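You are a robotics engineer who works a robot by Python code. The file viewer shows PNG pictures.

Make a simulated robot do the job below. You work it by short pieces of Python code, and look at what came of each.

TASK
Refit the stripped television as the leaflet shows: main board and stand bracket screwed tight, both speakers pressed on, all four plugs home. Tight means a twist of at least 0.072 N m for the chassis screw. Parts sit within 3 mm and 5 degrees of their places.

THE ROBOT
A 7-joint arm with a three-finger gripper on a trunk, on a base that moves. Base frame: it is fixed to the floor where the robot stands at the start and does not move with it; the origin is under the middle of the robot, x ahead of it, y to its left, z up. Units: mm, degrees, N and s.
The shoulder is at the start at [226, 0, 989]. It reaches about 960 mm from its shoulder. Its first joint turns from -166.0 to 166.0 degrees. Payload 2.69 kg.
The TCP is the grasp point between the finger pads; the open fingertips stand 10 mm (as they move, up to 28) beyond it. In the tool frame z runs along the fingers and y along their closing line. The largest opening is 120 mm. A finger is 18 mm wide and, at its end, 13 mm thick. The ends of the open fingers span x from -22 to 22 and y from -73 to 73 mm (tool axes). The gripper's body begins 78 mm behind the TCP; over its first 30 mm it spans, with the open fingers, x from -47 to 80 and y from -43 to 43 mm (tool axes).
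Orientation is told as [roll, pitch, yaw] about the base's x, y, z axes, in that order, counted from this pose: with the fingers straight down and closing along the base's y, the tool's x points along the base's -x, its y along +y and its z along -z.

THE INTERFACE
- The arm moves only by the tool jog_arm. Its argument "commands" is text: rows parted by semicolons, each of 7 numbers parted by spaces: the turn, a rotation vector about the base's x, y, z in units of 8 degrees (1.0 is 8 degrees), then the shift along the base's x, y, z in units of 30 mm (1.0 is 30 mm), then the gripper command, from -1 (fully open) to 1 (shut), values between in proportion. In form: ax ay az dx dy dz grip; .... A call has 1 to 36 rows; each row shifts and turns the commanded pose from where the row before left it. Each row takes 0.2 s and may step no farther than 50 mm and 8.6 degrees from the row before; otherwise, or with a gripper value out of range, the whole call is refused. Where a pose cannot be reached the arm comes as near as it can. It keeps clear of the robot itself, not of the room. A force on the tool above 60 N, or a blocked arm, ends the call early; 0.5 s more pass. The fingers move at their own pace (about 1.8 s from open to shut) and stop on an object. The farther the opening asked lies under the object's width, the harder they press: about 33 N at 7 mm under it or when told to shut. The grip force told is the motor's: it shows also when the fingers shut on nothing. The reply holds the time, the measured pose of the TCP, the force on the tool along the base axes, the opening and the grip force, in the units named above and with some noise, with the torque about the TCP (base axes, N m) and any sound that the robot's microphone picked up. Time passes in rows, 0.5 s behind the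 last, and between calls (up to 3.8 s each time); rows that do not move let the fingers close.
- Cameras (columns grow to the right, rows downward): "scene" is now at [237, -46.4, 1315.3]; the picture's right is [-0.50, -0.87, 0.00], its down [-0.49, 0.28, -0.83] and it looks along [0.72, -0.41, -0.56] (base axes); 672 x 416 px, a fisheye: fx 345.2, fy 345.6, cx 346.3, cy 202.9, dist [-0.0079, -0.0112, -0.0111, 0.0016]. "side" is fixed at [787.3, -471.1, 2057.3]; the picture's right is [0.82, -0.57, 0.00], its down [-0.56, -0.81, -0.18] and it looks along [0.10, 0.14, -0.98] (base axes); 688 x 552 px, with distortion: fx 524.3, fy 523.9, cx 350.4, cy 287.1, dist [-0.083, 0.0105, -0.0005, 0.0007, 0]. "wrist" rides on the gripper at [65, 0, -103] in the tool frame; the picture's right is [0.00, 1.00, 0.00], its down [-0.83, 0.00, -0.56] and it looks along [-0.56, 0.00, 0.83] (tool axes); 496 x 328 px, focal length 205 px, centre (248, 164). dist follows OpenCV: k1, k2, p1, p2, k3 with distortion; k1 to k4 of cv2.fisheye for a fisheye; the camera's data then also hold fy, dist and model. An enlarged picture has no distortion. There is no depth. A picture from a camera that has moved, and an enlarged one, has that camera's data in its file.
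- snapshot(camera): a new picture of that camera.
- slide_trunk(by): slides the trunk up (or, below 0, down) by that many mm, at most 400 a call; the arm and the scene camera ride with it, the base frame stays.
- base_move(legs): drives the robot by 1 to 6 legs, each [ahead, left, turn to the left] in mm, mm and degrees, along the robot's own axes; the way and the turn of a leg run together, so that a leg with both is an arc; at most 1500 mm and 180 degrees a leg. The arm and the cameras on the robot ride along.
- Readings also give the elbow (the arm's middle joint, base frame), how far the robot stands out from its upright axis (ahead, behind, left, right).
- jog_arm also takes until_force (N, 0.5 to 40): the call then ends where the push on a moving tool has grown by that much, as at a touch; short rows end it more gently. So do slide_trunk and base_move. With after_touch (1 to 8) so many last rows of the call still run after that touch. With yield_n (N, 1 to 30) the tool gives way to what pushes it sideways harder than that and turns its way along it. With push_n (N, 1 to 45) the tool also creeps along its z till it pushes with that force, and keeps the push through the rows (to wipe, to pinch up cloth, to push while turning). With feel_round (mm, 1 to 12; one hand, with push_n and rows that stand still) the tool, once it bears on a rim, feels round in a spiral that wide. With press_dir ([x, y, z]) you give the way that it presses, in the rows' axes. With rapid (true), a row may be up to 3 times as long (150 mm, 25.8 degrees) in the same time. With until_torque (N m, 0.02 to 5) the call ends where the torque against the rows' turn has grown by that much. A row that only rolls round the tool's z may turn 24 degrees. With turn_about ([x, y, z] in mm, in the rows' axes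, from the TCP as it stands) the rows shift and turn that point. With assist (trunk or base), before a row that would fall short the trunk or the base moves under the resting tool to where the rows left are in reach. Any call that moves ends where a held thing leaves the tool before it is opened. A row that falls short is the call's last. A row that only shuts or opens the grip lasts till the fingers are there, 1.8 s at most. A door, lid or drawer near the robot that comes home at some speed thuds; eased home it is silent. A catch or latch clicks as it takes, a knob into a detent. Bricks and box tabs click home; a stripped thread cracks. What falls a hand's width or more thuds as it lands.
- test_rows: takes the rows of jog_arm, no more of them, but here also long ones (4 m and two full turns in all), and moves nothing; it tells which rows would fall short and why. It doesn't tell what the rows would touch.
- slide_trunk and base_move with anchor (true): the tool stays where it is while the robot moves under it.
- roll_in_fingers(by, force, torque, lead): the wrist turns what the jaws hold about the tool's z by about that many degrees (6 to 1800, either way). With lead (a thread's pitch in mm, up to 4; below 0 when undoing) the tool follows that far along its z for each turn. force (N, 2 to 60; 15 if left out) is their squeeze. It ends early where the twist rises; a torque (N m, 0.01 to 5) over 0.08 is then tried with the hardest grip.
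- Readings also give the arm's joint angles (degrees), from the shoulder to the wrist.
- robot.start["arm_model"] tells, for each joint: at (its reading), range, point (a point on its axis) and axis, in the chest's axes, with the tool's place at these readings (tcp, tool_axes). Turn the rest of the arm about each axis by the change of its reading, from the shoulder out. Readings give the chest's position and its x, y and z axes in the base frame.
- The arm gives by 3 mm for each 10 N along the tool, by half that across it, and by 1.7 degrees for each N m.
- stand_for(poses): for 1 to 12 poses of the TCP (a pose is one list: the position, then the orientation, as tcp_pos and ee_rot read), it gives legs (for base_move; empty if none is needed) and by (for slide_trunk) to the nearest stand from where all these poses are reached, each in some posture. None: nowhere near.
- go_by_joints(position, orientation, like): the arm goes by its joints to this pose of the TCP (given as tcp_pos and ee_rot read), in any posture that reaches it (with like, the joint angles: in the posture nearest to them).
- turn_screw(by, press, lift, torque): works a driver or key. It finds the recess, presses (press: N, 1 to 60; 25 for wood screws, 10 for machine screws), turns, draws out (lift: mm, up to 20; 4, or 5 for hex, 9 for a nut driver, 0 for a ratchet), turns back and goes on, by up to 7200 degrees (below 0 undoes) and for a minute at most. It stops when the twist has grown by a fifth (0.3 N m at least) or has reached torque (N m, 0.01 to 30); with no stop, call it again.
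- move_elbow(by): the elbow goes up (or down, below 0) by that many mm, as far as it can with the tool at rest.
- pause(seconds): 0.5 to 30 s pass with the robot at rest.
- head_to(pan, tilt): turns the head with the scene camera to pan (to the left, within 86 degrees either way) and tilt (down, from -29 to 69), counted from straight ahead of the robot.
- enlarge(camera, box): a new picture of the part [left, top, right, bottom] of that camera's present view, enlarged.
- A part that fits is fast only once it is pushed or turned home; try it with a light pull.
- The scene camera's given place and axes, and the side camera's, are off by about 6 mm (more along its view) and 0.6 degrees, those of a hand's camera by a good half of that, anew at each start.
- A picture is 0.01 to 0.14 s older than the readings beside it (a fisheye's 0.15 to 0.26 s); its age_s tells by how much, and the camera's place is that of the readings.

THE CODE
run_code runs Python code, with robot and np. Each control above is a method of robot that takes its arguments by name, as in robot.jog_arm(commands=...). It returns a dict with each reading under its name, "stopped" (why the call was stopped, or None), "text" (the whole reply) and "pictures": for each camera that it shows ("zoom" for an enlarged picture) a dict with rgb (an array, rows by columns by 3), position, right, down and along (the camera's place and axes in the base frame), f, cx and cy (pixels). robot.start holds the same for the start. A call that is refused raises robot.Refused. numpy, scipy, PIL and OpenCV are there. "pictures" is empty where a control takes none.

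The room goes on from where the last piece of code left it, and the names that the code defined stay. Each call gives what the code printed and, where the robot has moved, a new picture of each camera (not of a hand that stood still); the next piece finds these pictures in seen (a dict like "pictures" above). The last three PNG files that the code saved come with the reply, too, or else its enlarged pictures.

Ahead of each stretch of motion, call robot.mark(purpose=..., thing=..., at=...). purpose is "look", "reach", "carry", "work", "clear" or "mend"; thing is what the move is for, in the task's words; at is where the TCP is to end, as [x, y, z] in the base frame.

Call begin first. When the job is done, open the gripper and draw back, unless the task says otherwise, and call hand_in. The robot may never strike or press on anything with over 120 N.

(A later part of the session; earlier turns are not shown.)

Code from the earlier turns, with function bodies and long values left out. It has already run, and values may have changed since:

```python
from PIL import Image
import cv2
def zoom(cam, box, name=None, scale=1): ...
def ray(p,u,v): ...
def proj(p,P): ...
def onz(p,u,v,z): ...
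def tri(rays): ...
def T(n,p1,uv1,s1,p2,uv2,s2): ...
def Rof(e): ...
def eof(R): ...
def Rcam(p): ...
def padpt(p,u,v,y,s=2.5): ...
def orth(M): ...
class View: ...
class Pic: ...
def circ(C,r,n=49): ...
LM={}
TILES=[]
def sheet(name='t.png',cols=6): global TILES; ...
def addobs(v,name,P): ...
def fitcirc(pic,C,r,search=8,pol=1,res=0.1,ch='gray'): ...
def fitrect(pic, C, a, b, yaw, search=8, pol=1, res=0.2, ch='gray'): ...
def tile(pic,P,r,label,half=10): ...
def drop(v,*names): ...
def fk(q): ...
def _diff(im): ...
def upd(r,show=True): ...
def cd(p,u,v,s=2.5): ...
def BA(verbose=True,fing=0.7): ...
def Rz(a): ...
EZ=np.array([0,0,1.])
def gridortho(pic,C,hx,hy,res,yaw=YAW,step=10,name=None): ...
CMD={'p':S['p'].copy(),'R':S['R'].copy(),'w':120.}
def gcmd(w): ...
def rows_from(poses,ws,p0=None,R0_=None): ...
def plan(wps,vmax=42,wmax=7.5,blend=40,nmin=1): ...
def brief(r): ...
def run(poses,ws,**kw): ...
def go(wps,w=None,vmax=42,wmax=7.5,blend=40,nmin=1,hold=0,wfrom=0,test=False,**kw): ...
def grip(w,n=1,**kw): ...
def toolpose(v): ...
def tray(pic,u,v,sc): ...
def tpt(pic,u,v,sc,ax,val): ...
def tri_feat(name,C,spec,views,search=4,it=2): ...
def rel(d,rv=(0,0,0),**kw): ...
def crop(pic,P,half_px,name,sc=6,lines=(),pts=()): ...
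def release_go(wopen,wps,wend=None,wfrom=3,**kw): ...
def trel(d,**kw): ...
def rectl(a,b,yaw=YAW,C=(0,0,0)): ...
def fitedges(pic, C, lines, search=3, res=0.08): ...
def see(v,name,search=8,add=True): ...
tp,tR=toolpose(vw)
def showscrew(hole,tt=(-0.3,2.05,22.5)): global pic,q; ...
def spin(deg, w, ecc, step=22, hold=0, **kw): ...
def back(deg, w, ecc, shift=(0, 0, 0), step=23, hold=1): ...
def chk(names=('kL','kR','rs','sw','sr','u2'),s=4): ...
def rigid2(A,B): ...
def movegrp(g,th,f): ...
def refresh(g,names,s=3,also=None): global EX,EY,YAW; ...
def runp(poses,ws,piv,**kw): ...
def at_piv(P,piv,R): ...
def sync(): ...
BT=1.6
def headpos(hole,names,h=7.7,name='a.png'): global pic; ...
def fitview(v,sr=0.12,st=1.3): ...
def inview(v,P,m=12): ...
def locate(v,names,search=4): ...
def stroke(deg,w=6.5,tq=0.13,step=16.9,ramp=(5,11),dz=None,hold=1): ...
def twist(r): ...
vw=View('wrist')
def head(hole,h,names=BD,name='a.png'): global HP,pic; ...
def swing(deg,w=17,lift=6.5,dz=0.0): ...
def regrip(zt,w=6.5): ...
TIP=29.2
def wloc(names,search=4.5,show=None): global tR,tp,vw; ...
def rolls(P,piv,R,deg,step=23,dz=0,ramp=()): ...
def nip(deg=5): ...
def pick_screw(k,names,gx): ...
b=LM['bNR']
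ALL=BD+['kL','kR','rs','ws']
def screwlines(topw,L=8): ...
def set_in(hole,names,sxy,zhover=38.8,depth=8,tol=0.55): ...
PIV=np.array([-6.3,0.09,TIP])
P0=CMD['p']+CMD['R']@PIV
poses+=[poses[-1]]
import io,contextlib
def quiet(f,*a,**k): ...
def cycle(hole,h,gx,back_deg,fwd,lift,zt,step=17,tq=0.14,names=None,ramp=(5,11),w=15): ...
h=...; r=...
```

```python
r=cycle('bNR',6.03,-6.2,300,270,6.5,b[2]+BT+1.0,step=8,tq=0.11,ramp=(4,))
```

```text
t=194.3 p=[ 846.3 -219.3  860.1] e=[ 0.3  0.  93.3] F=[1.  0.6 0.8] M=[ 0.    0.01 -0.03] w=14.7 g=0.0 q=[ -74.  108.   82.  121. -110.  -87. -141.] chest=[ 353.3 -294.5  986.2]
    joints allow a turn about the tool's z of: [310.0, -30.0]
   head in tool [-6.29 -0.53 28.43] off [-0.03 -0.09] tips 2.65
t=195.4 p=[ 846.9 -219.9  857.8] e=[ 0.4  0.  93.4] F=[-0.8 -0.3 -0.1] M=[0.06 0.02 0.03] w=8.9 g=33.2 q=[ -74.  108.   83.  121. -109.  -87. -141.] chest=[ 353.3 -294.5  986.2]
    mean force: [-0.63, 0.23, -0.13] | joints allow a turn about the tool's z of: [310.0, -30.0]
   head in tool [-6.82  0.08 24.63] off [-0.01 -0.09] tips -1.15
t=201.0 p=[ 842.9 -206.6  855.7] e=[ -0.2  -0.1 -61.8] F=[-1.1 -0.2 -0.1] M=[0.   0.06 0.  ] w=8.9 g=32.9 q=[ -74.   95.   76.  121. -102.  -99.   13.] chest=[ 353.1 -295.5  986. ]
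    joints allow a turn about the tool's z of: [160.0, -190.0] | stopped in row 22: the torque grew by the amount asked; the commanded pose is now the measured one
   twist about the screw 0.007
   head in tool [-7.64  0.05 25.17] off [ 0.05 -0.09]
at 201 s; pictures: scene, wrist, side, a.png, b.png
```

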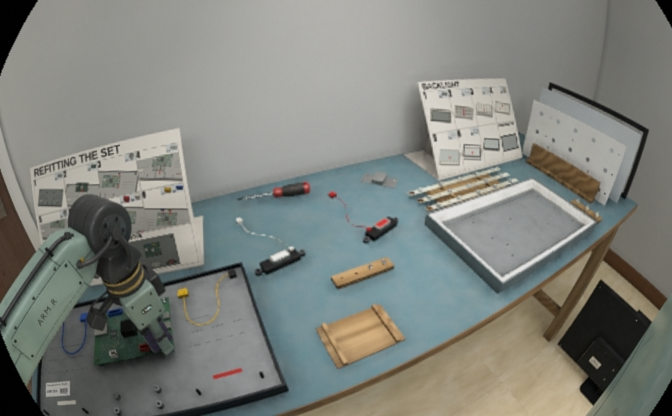

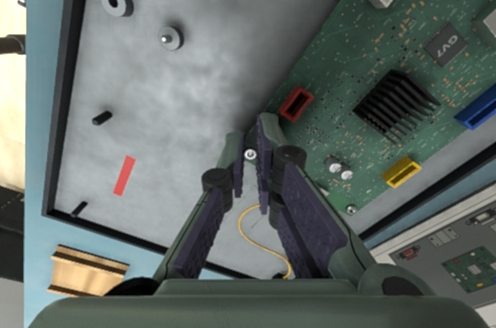

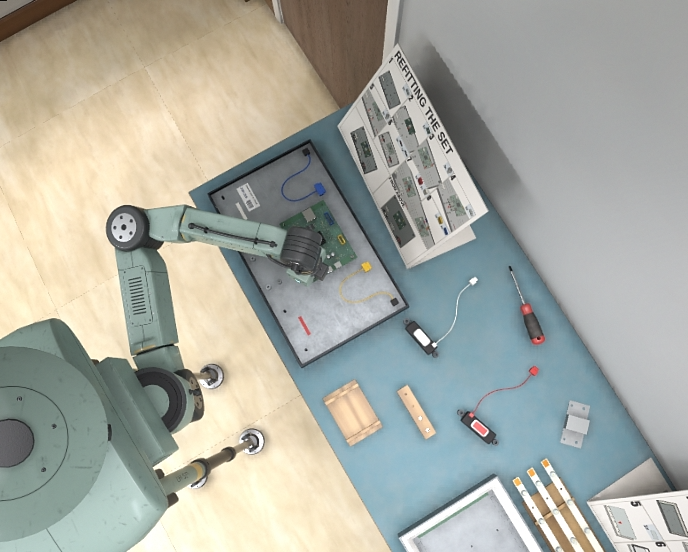

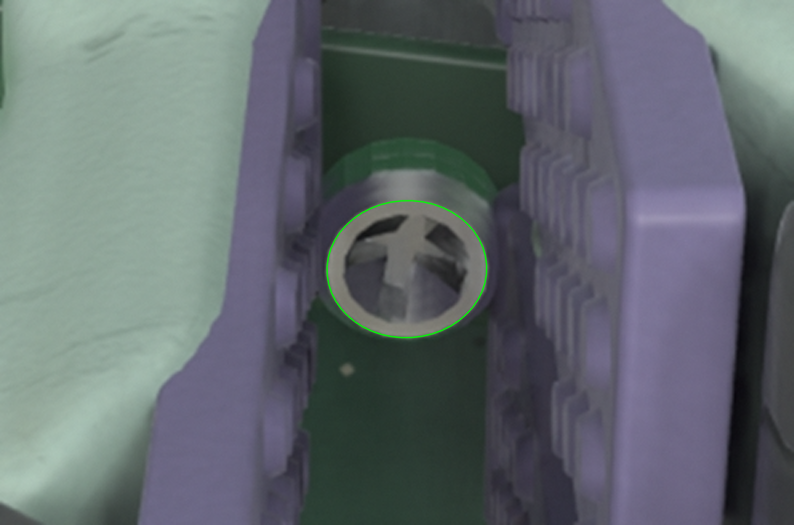

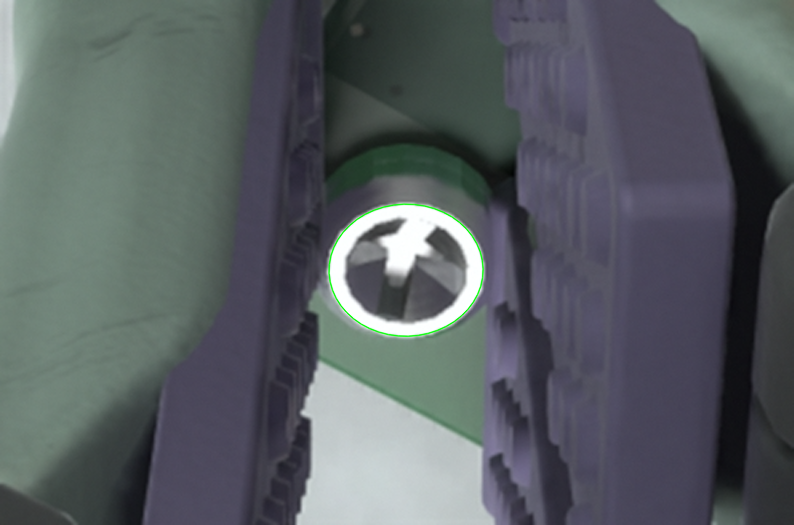

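```python
sync(); CMD['R']=Rof([0,0,-61.8]); PIV[:2]=[-6.2,0.1]; zt=b[2]+BT+1.1
pp=at_piv([HP[0],HP[1],zt],PIV,CMD['R'])[0]
r=run([(CMD['p'],CMD['R']),(pp,CMD['R']),(pp,CMD['R']),(pp,CMD['R'])],[13,13,13,0])
t=quiet(head,'bNR',5.7,ALL); PIV[:2]=t[:2]; print(t,tp[2]-TIP-zt)
assert 4.6<abs(t[0])<8.2 and t[2]<26.6
r=stroke(110,w=0,tq=0.11,step=5,ramp=(3,))
head('bNR',5.6,ALL,name='b.png')
```

```text
t=202.7 p=[ 843.3 -207.1  857.9] e=[ -0.4   0.1 -61.6] F=[1.1 1.1 0. ] M=[ 0.05 -0.01  0.03] w=9.1 g=33.0 q=[ -74.   96.   76.  121. -102.  -99.   12.] chest=[ 353.3 -295.5  986. ]
    mean force: [-0.08, 0.18, -0.06] | joints allow a turn about the tool's z of: [160.0, -190.0]
    aim [ 843.64 -207.23  857.91] err [-0.34  0.13 -0.01] [-0.1  0.4  0.2]
[-6.    0.1  26.28] 0.07192220914430436
t=205.0 p=[ 845.9 -207.6  859.1] e=[ -0.3  -0.1 -86.4] F=[-0.1 -0.1  0.2] M=[ 0.03 -0.03 -0.01] w=0.0 g=26.9 q=[ -74.   96.   76.  121. -103.  -98.   38.] chest=[ 353.2 -295.6  985.8]
    joints allow a turn about the tool's z of: [130.0, -180.0] | stopped in row 6: the held thing left the tool; the commanded pose is now the measured one
   twist about the screw -0.009
view wrist 101 d [ 0.06  0.05 -0.01 -0.8   1.49  0.88] {'sy': 0.12, 'u1': 0.09, 'u2': 0.1, 'kR': 0.03, 'rs': 0.03} of 6
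tool [ 845.8  -206.74  859.07] [ -0.25  -0.08 -86.18] cmd-tool [ 0.1  -0.86  0.03]
head in tool [-4.98 -0.78 27.47] head-hole [-1.37  0.75]
at 205 s; pictures: scene, wrist, side, a.png, b.png
```

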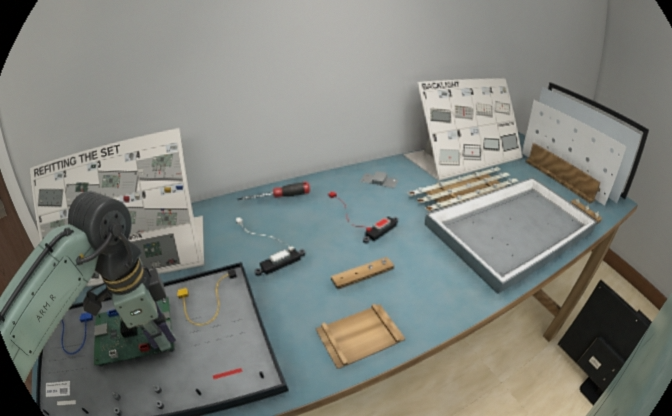

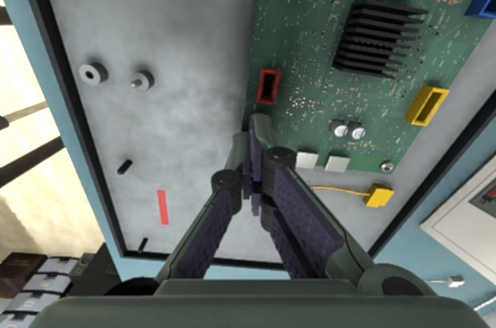

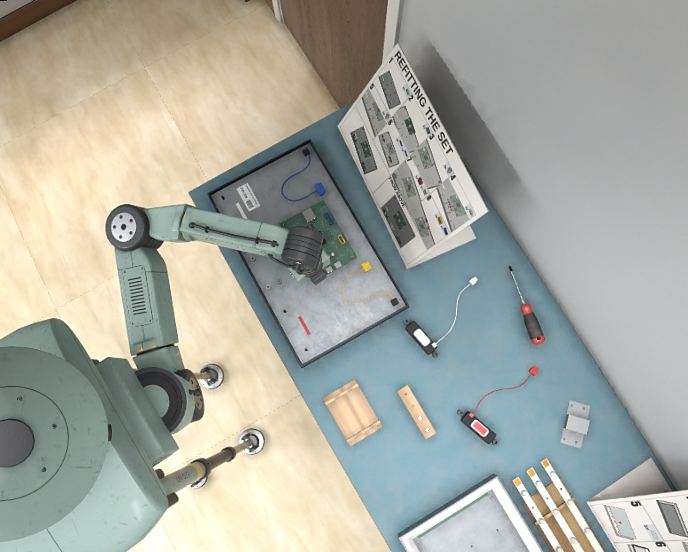

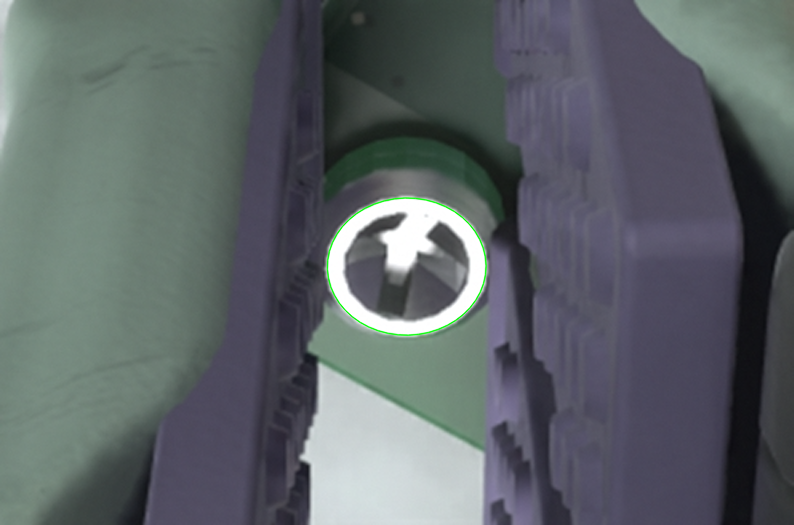

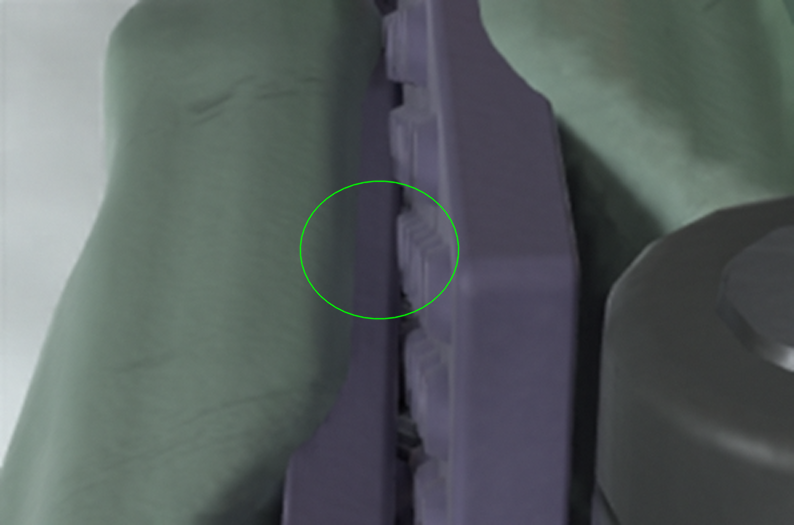

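```python
robot.mark(purpose='mend',thing='chassis screw',at=[846,-207,856])
sync(); CMD['R']=Rof([0,0,-86.3]); PIV[:2]=[-6.2,0.1]; zt=b[2]+5.6+24.8-TIP
pp=at_piv([b[0],b[1],zt],PIV,CMD['R'])[0]
r=run([(CMD['p']+[0,0,0.5],CMD['R']),(CMD['p']+[0,0,0.5],CMD['R']),(pp,CMD['R']),(pp,CMD['R'])],[0,15,15,15])
t=quiet(head,'bNR',5.6,ALL); print(t)
if abs(t[0]+6.2)<0.9 and abs(t[1])<0.7 and abs(t[2]-24.8)<0.4: sync(); r=grip(0)
else: r=regrip(zt,0)
t=quiet(head,'bNR',5.6,ALL); PIV[:2]=t[:2]; print(t)
assert 4.6<abs(t[0])<8.2 and t[2]<25.5
robot.mark(purpose='work',thing='chassis screw',at=[846,-207,856])
r=stroke(100,w=0,tq=0.11,step=5,ramp=(3,))
head('bNR',5.6,ALL,name='b.png')
```

```text
t=206.2 p=[ 846.4 -206.8  856.8] e=[ -0.2  -0.1 -86.5] F=[-0.1 -1.3  1.7] M=[-0.03  0.   -0.01] w=14.8 g=0.1 q=[ -74.   96.   77.  121. -103.  -98.   38.] chest=[ 353.1 -295.6  986. ]
    joints allow a turn about the tool's z of: [130.0, -180.0]
    aim [ 846.11 -206.38  856.41] err [ 0.29 -0.42  0.39] [-0.11  0.19 -0.2 ]
[-5.93  0.5  25.72]
t=207.3 p=[ 846.1 -206.1  856.6] e=[ -0.2  -0.1 -86.5] F=[-1.6 -0.4  4.9] M=[-0.05 -0.03 -0.03] w=8.8 g=32.9 q=[ -74.   96.   77.  121. -102.  -98.   38.] chest=[ 352.9 -295.6  986. ]
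    mean force: [-1.91, -0.76, 4.25] | joints allow a turn about the tool's z of: [130.0, -190.0]
[-6.67  0.1  24.97]
t=209.4 p=[ 849.7 -207.1  857.1] e=[  -0.3   -0.1 -108.5] F=[-0.6  1.7  0.1] M=[ 0.    0.   -0.09] w=8.8 g=33.1 q=[ -73.   96.   77.  120. -102.  -99.   60.] chest=[ 353.5 -295.7  985.4]
    joints allow a turn about the tool's z of: [110.0, -190.0] | stopped in row 6: the torque grew by the amount asked; the commanded pose is now the measured one
   twist about the screw -0.082
view wrist 104 d [ 0.11  0.02 -0.07  0.3   1.63  1.06] {'sy': 0.08, 'sr': 0.09, 'u1': 0.12, 'u2': 0.18, 'kR': 0.04} of 6
tool [ 849.18 -205.73  856.56] [  -0.51    0.01 -108.44] cmd-tool [ 0.52 -1.37  0.54]
head in tool [-7.21  0.09 24.95] head-hole [0.16 0.04]
at 209 s; pictures: scene, wrist, side, a.png, b.png
```

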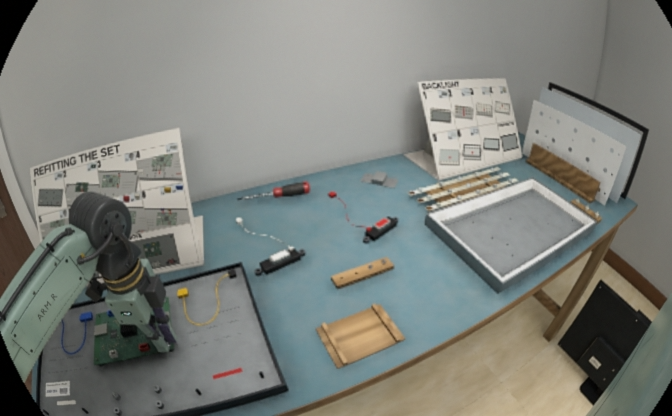

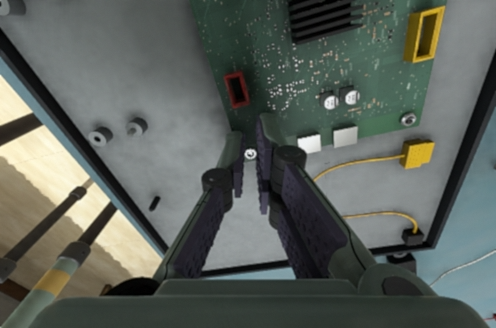

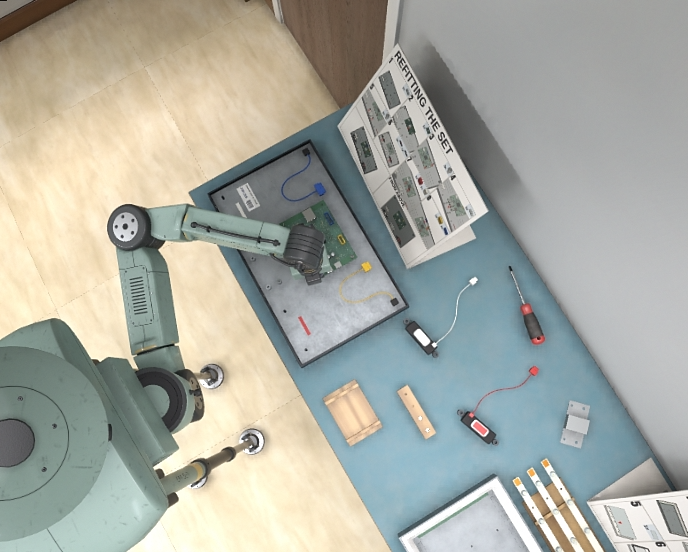

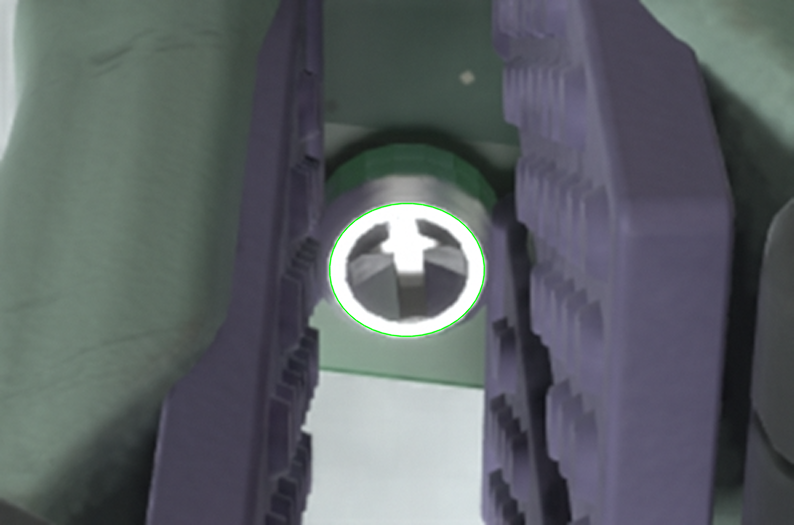

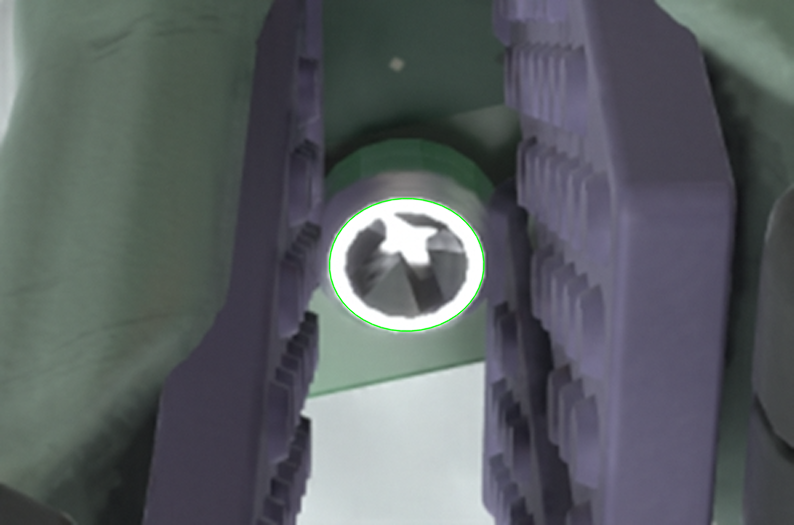

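```python
def nips(n=3,deg=5,shift=(0,0,0)):
    CMD['R']=Rof([0,0,eof(CMD['R'])[2]]); T_=[]
    for i in range(n):
        P0=CMD['p']+CMD['R']@(PIV+(np.array(shift) if i==0 else 0)); poses=rolls(P0,PIV,CMD['R'],deg,deg/2+.01)
        r=runp(poses,[0]*len(poses),PIV); T_.append(twist(r))
        if r['gripper_width']<8: break
    print('twists',np.round(T_,3),'mean',round(float(np.mean(T_)),3))
PIV[:2]=[-7.0,0.1]
nips(3,5,(-0.4,0,0.4))
head('bNR',5.6,ALL,name='b.png')
```

```text
t=210.2 p=[ 850.4 -207.3  856.2] e=[  -0.6    0.  -113. ] F=[-2.8  0.3  2.7] M=[-0.03 -0.04  0.06] w=8.8 g=32.8 q=[ -73.   96.   76.  120. -102.  -99.   64.] chest=[ 353.3 -295.7  985.6]
    joints allow a turn about the tool's z of: [110.0, -200.0]
t=211.0 p=[ 850.9 -207.6  856.3] e=[  -0.6    0.  -118.1] F=[-1.5  0.2  2.2] M=[-0.05  0.04  0.04] w=8.8 g=33.2 q=[ -73.   95.   76.  120. -102. -100.   69.] chest=[ 353.4 -295.7  985.5]
    joints allow a turn about the tool's z of: [100.0, -200.0]
t=211.8 p=[ 850.9 -207.3  856.8] e=[  -0.7    0.  -123.1] F=[-1.3  2.8  3.9] M=[0.03 0.01 0.07] w=8.8 g=32.7 q=[ -73.   97.   77.  120. -103.  -98.   75.] chest=[ 351.8 -296.2  985.4]
    joints allow a turn about the tool's z of: [100.0, -190.0]
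twists [0.08 0.05 0.09] mean 0.072
view wrist 105 d [ 0.03  0.09  0.19  0.36  2.57 -0.33] {'sr': 0.05, 'u1': 0.12, 'u2': 0.12, 'kR': 0.02, 'rs': 0.03} of 5
tool [ 850.65 -206.67  856.44] [  -0.75   -0.06 -122.71] cmd-tool [ 0.58 -1.59  0.26]
head in tool [-7.03  0.09 24.84] head-hole [0.02 0.08]
at 212 s; pictures: scene, wrist, side, b.png
```

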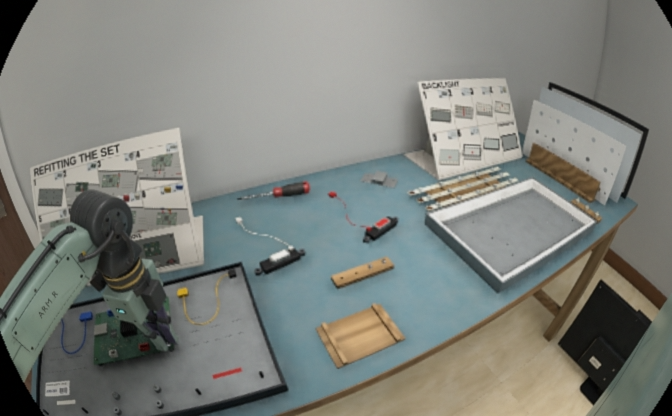

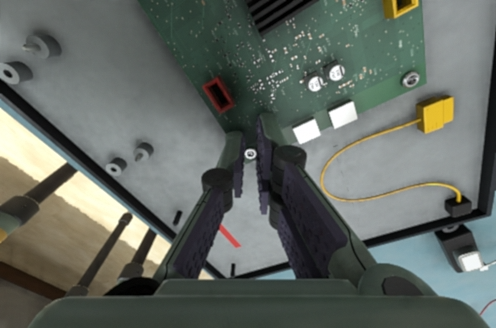

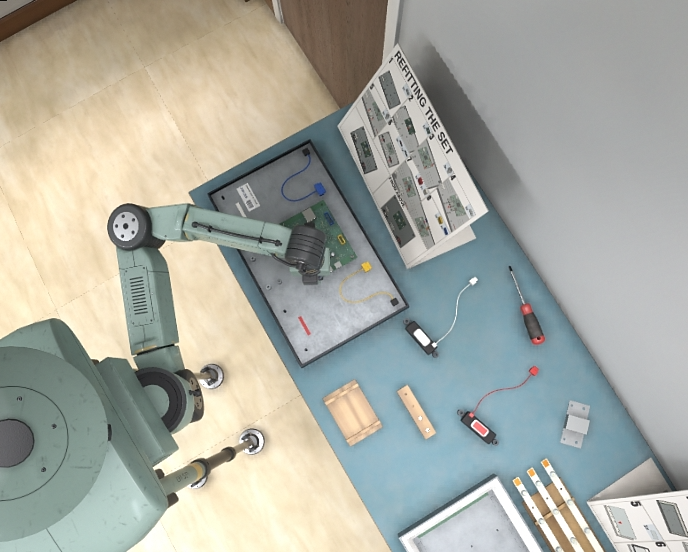

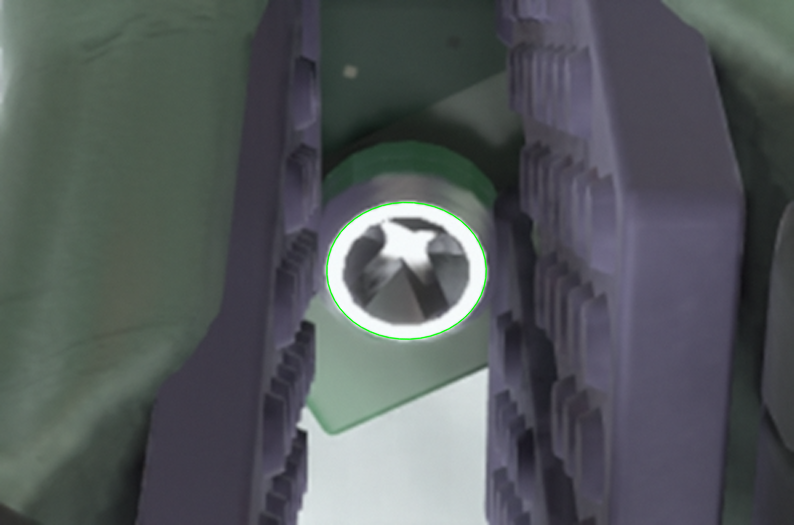

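```python
def bighead(name,h=5.6,hole=None):
    p_=vw.at(HP,7); p_.save(name,2,lines=[circ(HP,3.6)],pts=[HP])
bighead('a.png')
sync(); CMD['R']=Rof([-0.6,0,-123.0]); Rn=Rof([0,0,-123.0]); PIV[:2]=[0,1.8]; zt=b[2]+5.6+24.9-TIP
pp=at_piv([HP[0],HP[1],zt],PIV,Rn)[0]
r=run([(CMD['p'],CMD['R']),(pp,Rn),(pp,Rn),(pp,Rn)],[17,17,17,17])
t=quiet(head,'bNR',5.6,ALL,name='c.png'); print(t)
if abs(t[0])<0.8 and abs(t[1]-1.8)<0.8 and abs(t[2]-24.9)<0.45: sync(); r=grip(0)
else: r=regrip(zt,0)
t=quiet(head,'bNR',5.6,ALL,name='c.png'); print(t)
bighead('b.png')
```

```text
t=213.3 p=[ 843.8 -212.   855.9] e=[  -0.1    0.1 -123.1] F=[0.1 1.4 1.7] M=[ 0.01 -0.05  0.02] w=16.8 g=0.0 q=[ -73.   97.   77.  121. -103.  -98.   74.] chest=[ 352.1 -296.3  985.3]
    mean force: [0.62, 0.8, 2.1] | joints allow a turn about the tool's z of: [100.0, -180.0]
    aim [ 845.12 -211.5   856.51] err [-1.32 -0.5  -0.61] [ 0.14  0.03 -0.1 ]
[-0.1   2.02 25.61]
t=214.4 p=[ 844.9 -211.9  855.7] e=[   0.1    0.2 -123.1] F=[0.8 0.3 3. ] M=[ 0.03 -0.01 -0.02] w=2.9 g=31.1 q=[ -74.   97.   77.  121. -102.  -98.   73.] chest=[ 352.  -296.2  985.3]
    mean force: [0.94, 0.14, 2.57] | joints allow a turn about the tool's z of: [100.0, -180.0]
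[-0.18  1.99 24.42]
at 214 s; pictures: scene, wrist, side, a.png, c.png, b.png
```

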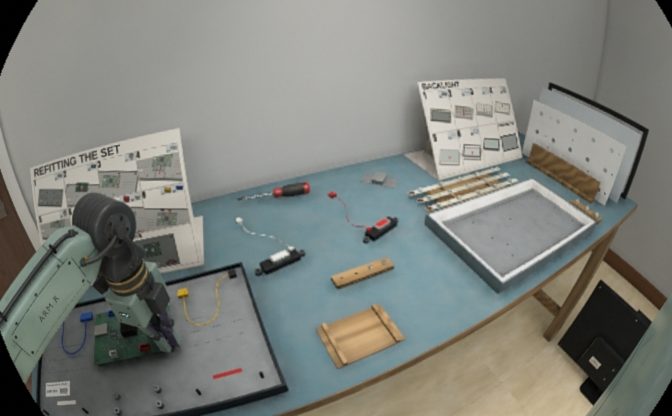

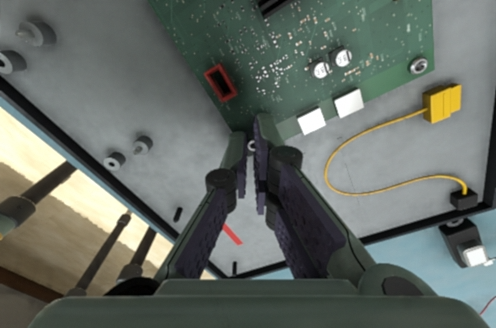

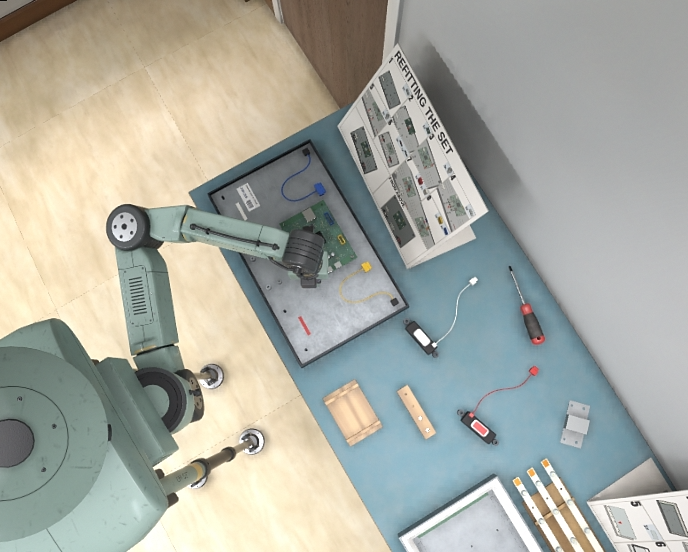

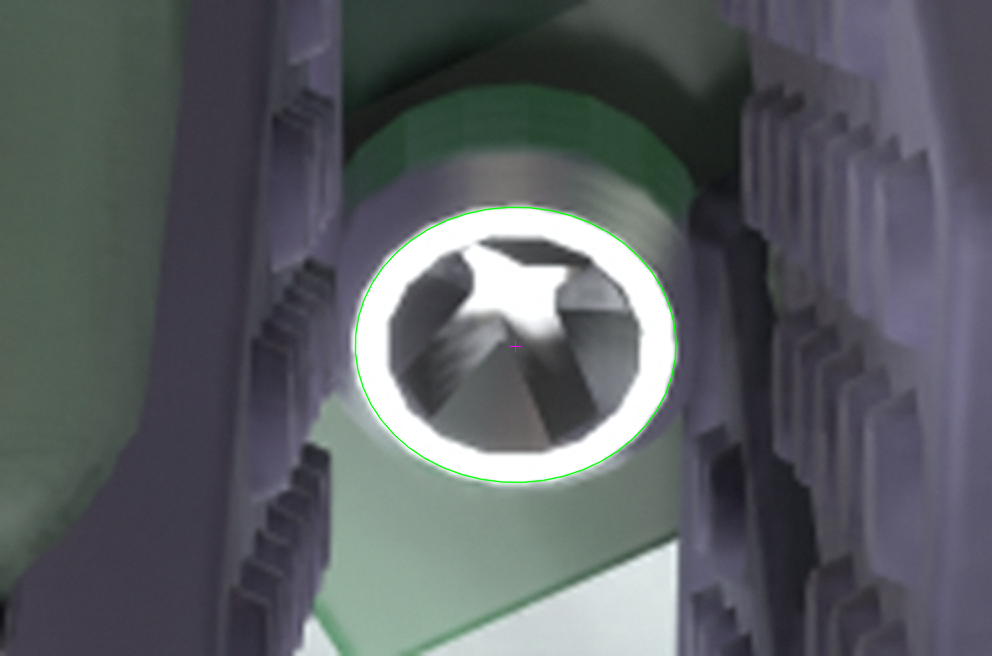

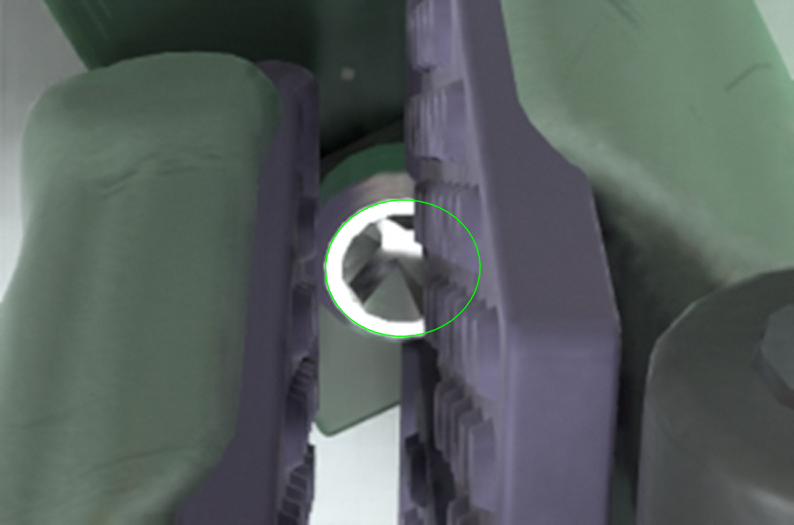

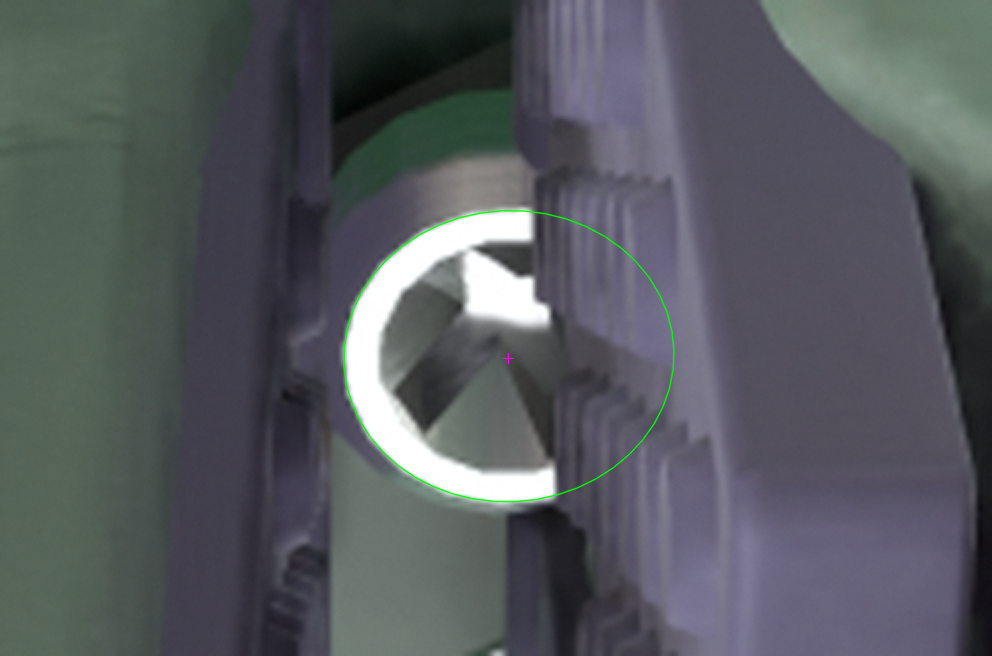

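```python
def nips(n=3,deg=5,lim=1,minw=-1):
    CMD['R']=Rof([0,0,eof(CMD['R'])[2]]); T_=[]
    for i in range(n):
        P0=CMD['p']+CMD['R']@PIV; poses=rolls(P0,PIV,CMD['R'],deg,deg/2+.01)
        r=runp(poses,[0]*len(poses),PIV); T_.append(twist(r))
        if r['gripper_width']<minw or r['stopped'] or T_[-1]>lim+0.05 or (i>0 and np.mean(T_[-2:])>lim): break
    print('twists',[round(x,3) for x in T_],'mean',round(float(np.mean(T_)),3))
PIV[:2]=[-0.1,2.2]
nips(4,3,0.125)
t=quiet(head,'bNR',5.6,ALL,name='c.png'); print(t)
bighead('b.png')
```

```text
t=215.2 p=[ 843.4 -211.6  855.6] e=[  -0.1   -0.2 -126.1] F=[-3.6  3.6  1.5] M=[0.02 0.11 0.11] w=0.0 g=28.3 q=[ -74.   96.   77.  121. -103.  -98.   77.] chest=[ 351.8 -296.1  985.3]
    joints allow a turn about the tool's z of: [90.0, -180.0]
t=215.9 p=[ 842.3 -209.5  854.9] e=[  -0.2    0.1 -129.1] F=[-8.2  4.3  3. ] M=[0.08 0.19 0.03] w=0.0 g=27.1 q=[ -74.   96.   76.  122. -102.  -99.   79.] chest=[ 351.6 -296.1  985.4]
    joints allow a turn about the tool's z of: [90.0, -190.0]
t=216.6 p=[ 842.4 -209.1  854.9] e=[  -0.3   -0.3 -132.2] F=[-6.4  5.5  2.6] M=[ 0.07  0.15 -0.01] w=0.0 g=27.0 q=[ -73.   96.   76.  121. -102.  -99.   82.] chest=[ 351.7 -296.1  985.3]
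    joints allow a turn about the tool's z of: [90.0, -190.0]
t=217.2 p=[ 842.6 -209.   855. ] e=[  -0.5    0.  -135. ] F=[-5.6  7.1  2.8] M=[0.14 0.13 0.04] w=0.0 g=27.0 q=[ -73.   95.   76.  121. -102. -100.   85.] chest=[ 351.7 -296.   985.3]
    joints allow a turn about the tool's z of: [80.0, -190.0]
twists [0.109, 0.034, -0.007, 0.039] mean 0.044
[-0.46  4.7  24.34]
at 217 s; pictures: scene, wrist, side, c.png, b.png
```

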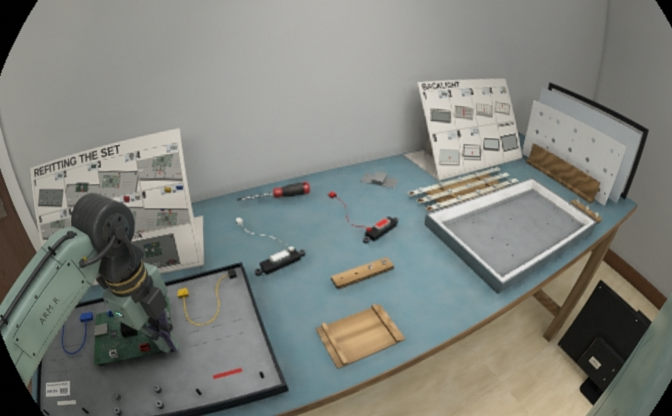

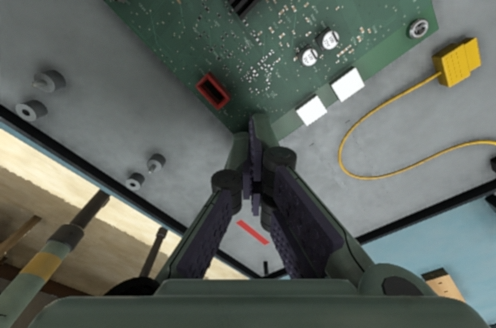

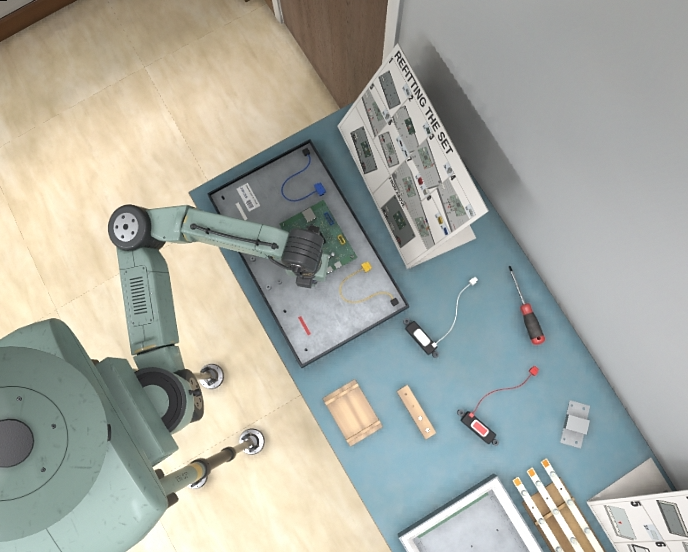

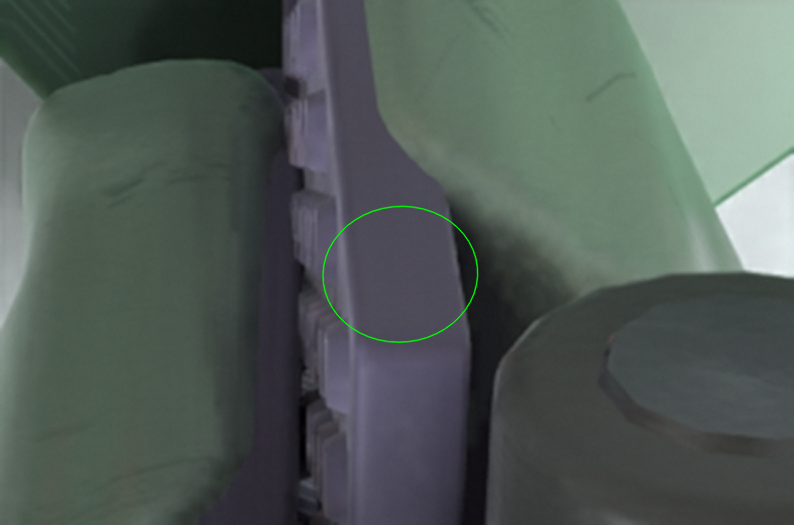

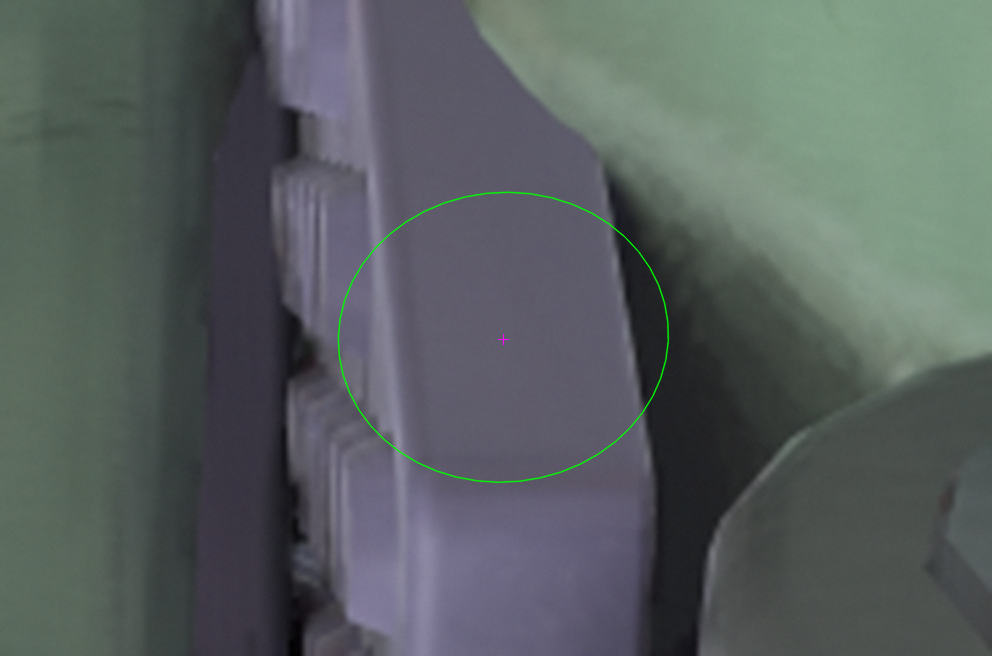

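```python
p1=CMD['p']+CMD['R']@np.array([0,-2.6,-1.0])
poses=[(p1+EZ*1.5*i,CMD['R']) for i in range(5)]
r=run(poses,[0]*5)
wloc(ALL,show='bNR'); TILES.clear()
```

```text
t=218.5 p=[ 843.9 -211.   863.5] e=[   0.1    0.  -135.3] F=[ 0.3 -0.9  0.8] M=[ 0.02 -0.03 -0.03] w=0.0 g=26.4 q=[ -74.   96.   76.  121. -103.  -99.   86.] chest=[ 352.2 -296.3  984.9]
    joints allow a turn about the tool's z of: [80.0, -180.0] | stopped in row 5: the held thing left the tool; the commanded pose is now the measured one
    aim [ 843.66 -209.33  863.51] err [ 0.24 -1.67 -0.01] [-0.07 -0.07 -0.3 ]
view wrist 109 d [0.04 0.03 0.08 0.22 1.52 0.15] {'sr': 0.15, 'u1': 0.14, 'u2': 0.08, 'kL': 0.06, 'kR': 0.04, 'rs': 0.11} of 6
tool [ 844.38 -209.33  862.62] [   0.04   -0.07 -135.06] cmd-tool [-0.48 -1.67  0.88]
bNR [-0.66  3.83 36.62]
at 219 s; pictures: scene, wrist, side, 1095_zoom.png, 1096_zoom.png, 1097_zoom.png
```

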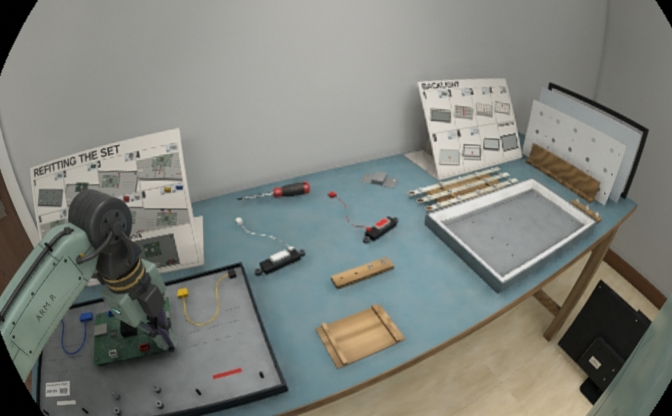

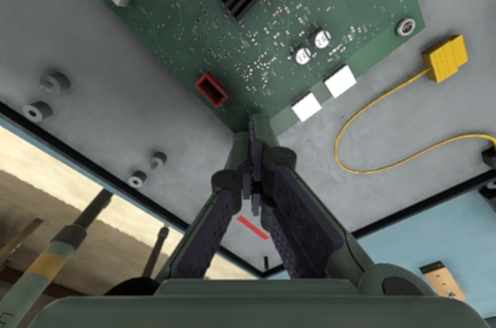

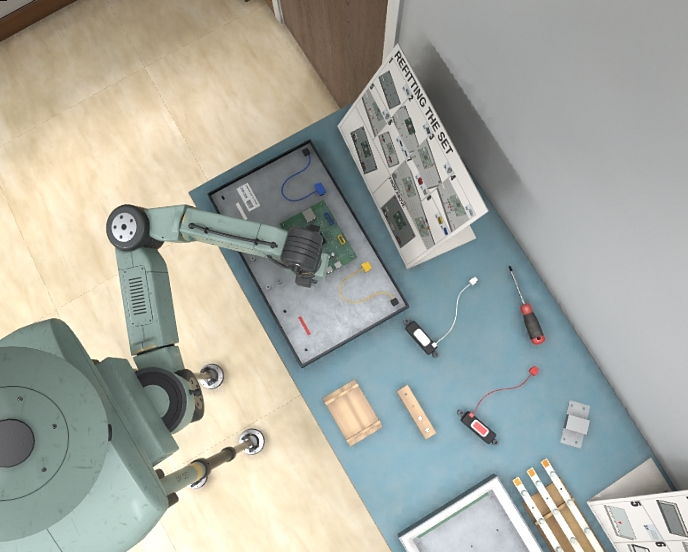

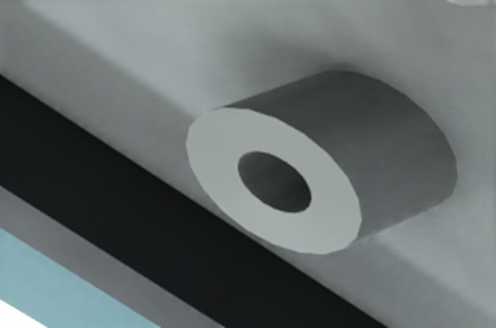

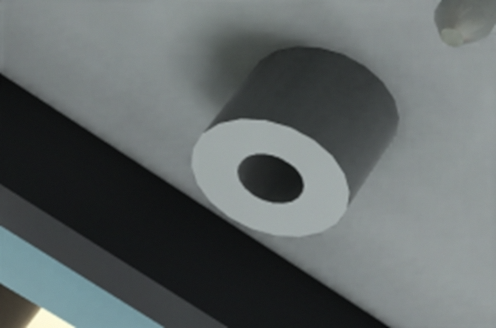

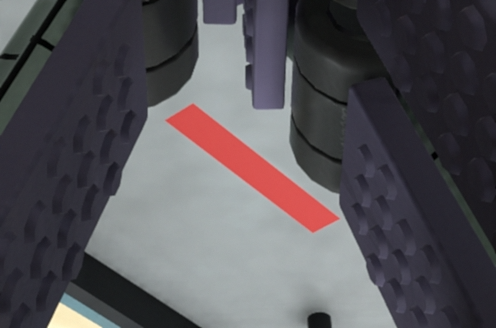

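```python
sync(); CMD['R']=Rof([0,0,-135.2]); Rn=Rof([0,0,-86]); PIV[:2]=[-6.0,0.1]; zt=b[2]+5.6+24.7-TIP
pp=at_piv([b[0],b[1],zt],PIV,Rn)[0]
r=go([(pp+[0,0,6],Rn),(pp,Rn)],w=15,wmax=8.3,vmax=6,blend=2,hold=1)
t=quiet(head,'bNR',5.6,ALL,name='c.png'); print(t)
if abs(t[0]+6)<0.8 and abs(t[1])<0.7 and abs(t[2]-24.7)<0.45: sync(); r=grip(0)
else: r=regrip(zt,0)
t=quiet(head,'bNR',5.6,ALL,name='c.png'); print(t); PIV[:2]=t[:2]
def crossview(name):
    p_=vw.at(HP,7); im=np.ascontiguousarray(p_.ortho(HP,4,0.016))
    for a in range(0,360,5):
        d=np.array([-np.sin(np.radians(a)),-np.cos(np.radians(a))]); r0,r1=(185,215) if a%45==0 else ((185,203) if a%15==0 else (185,193))
        cv2.line(im,tuple((250+d*r0).round().astype(int).tolist()),tuple((250+d*r1).round().astype(int).tolist()),(255,0,0),1,cv2.LINE_AA)
        if a%45==0: cv2.putText(im,str(a),tuple((250+d*230-[12,-4]).round().astype(int).tolist()),cv2.FONT_HERSHEY_SIMPLEX,0.45,(255,0,0),1)
    Image.fromarray(im).save(name)
crossview('a.png')
```

```text
t=220.8 p=[ 846.1 -207.   857.1] e=[  0.1   0.  -86. ] F=[0.7 0.1 2. ] M=[ 0.01 -0.05 -0.01] w=14.9 g=0.0 q=[ -75.  100.   78.  121. -104.  -95.   38.] chest=[ 352.8 -295.   984.7]
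    joints allow a turn about the tool's z of: [130.0, -140.0]
    aim [ 846.09 -206.58  856.31] err [ 0.01 -0.42  0.79] [ 0.01 -0.1   0.  ]
[-6.23  0.24 25.5 ]
t=221.9 p=[ 845.3 -206.9  856.7] e=[  0.4  -0.1 -85.8] F=[-0.9 -0.2  4.5] M=[-0.03 -0.05  0.07] w=8.9 g=32.2 q=[ -75.  100.   78.  121. -104.  -94.   38.] chest=[ 352.7 -295.   984.7]
    mean force: [0.19, 0.3, 5.2] | joints allow a turn about the tool's z of: [130.0, -140.0]
[-6.3   0.07 24.86]
at 222 s; pictures: scene, wrist, side, c.png, a.png
```

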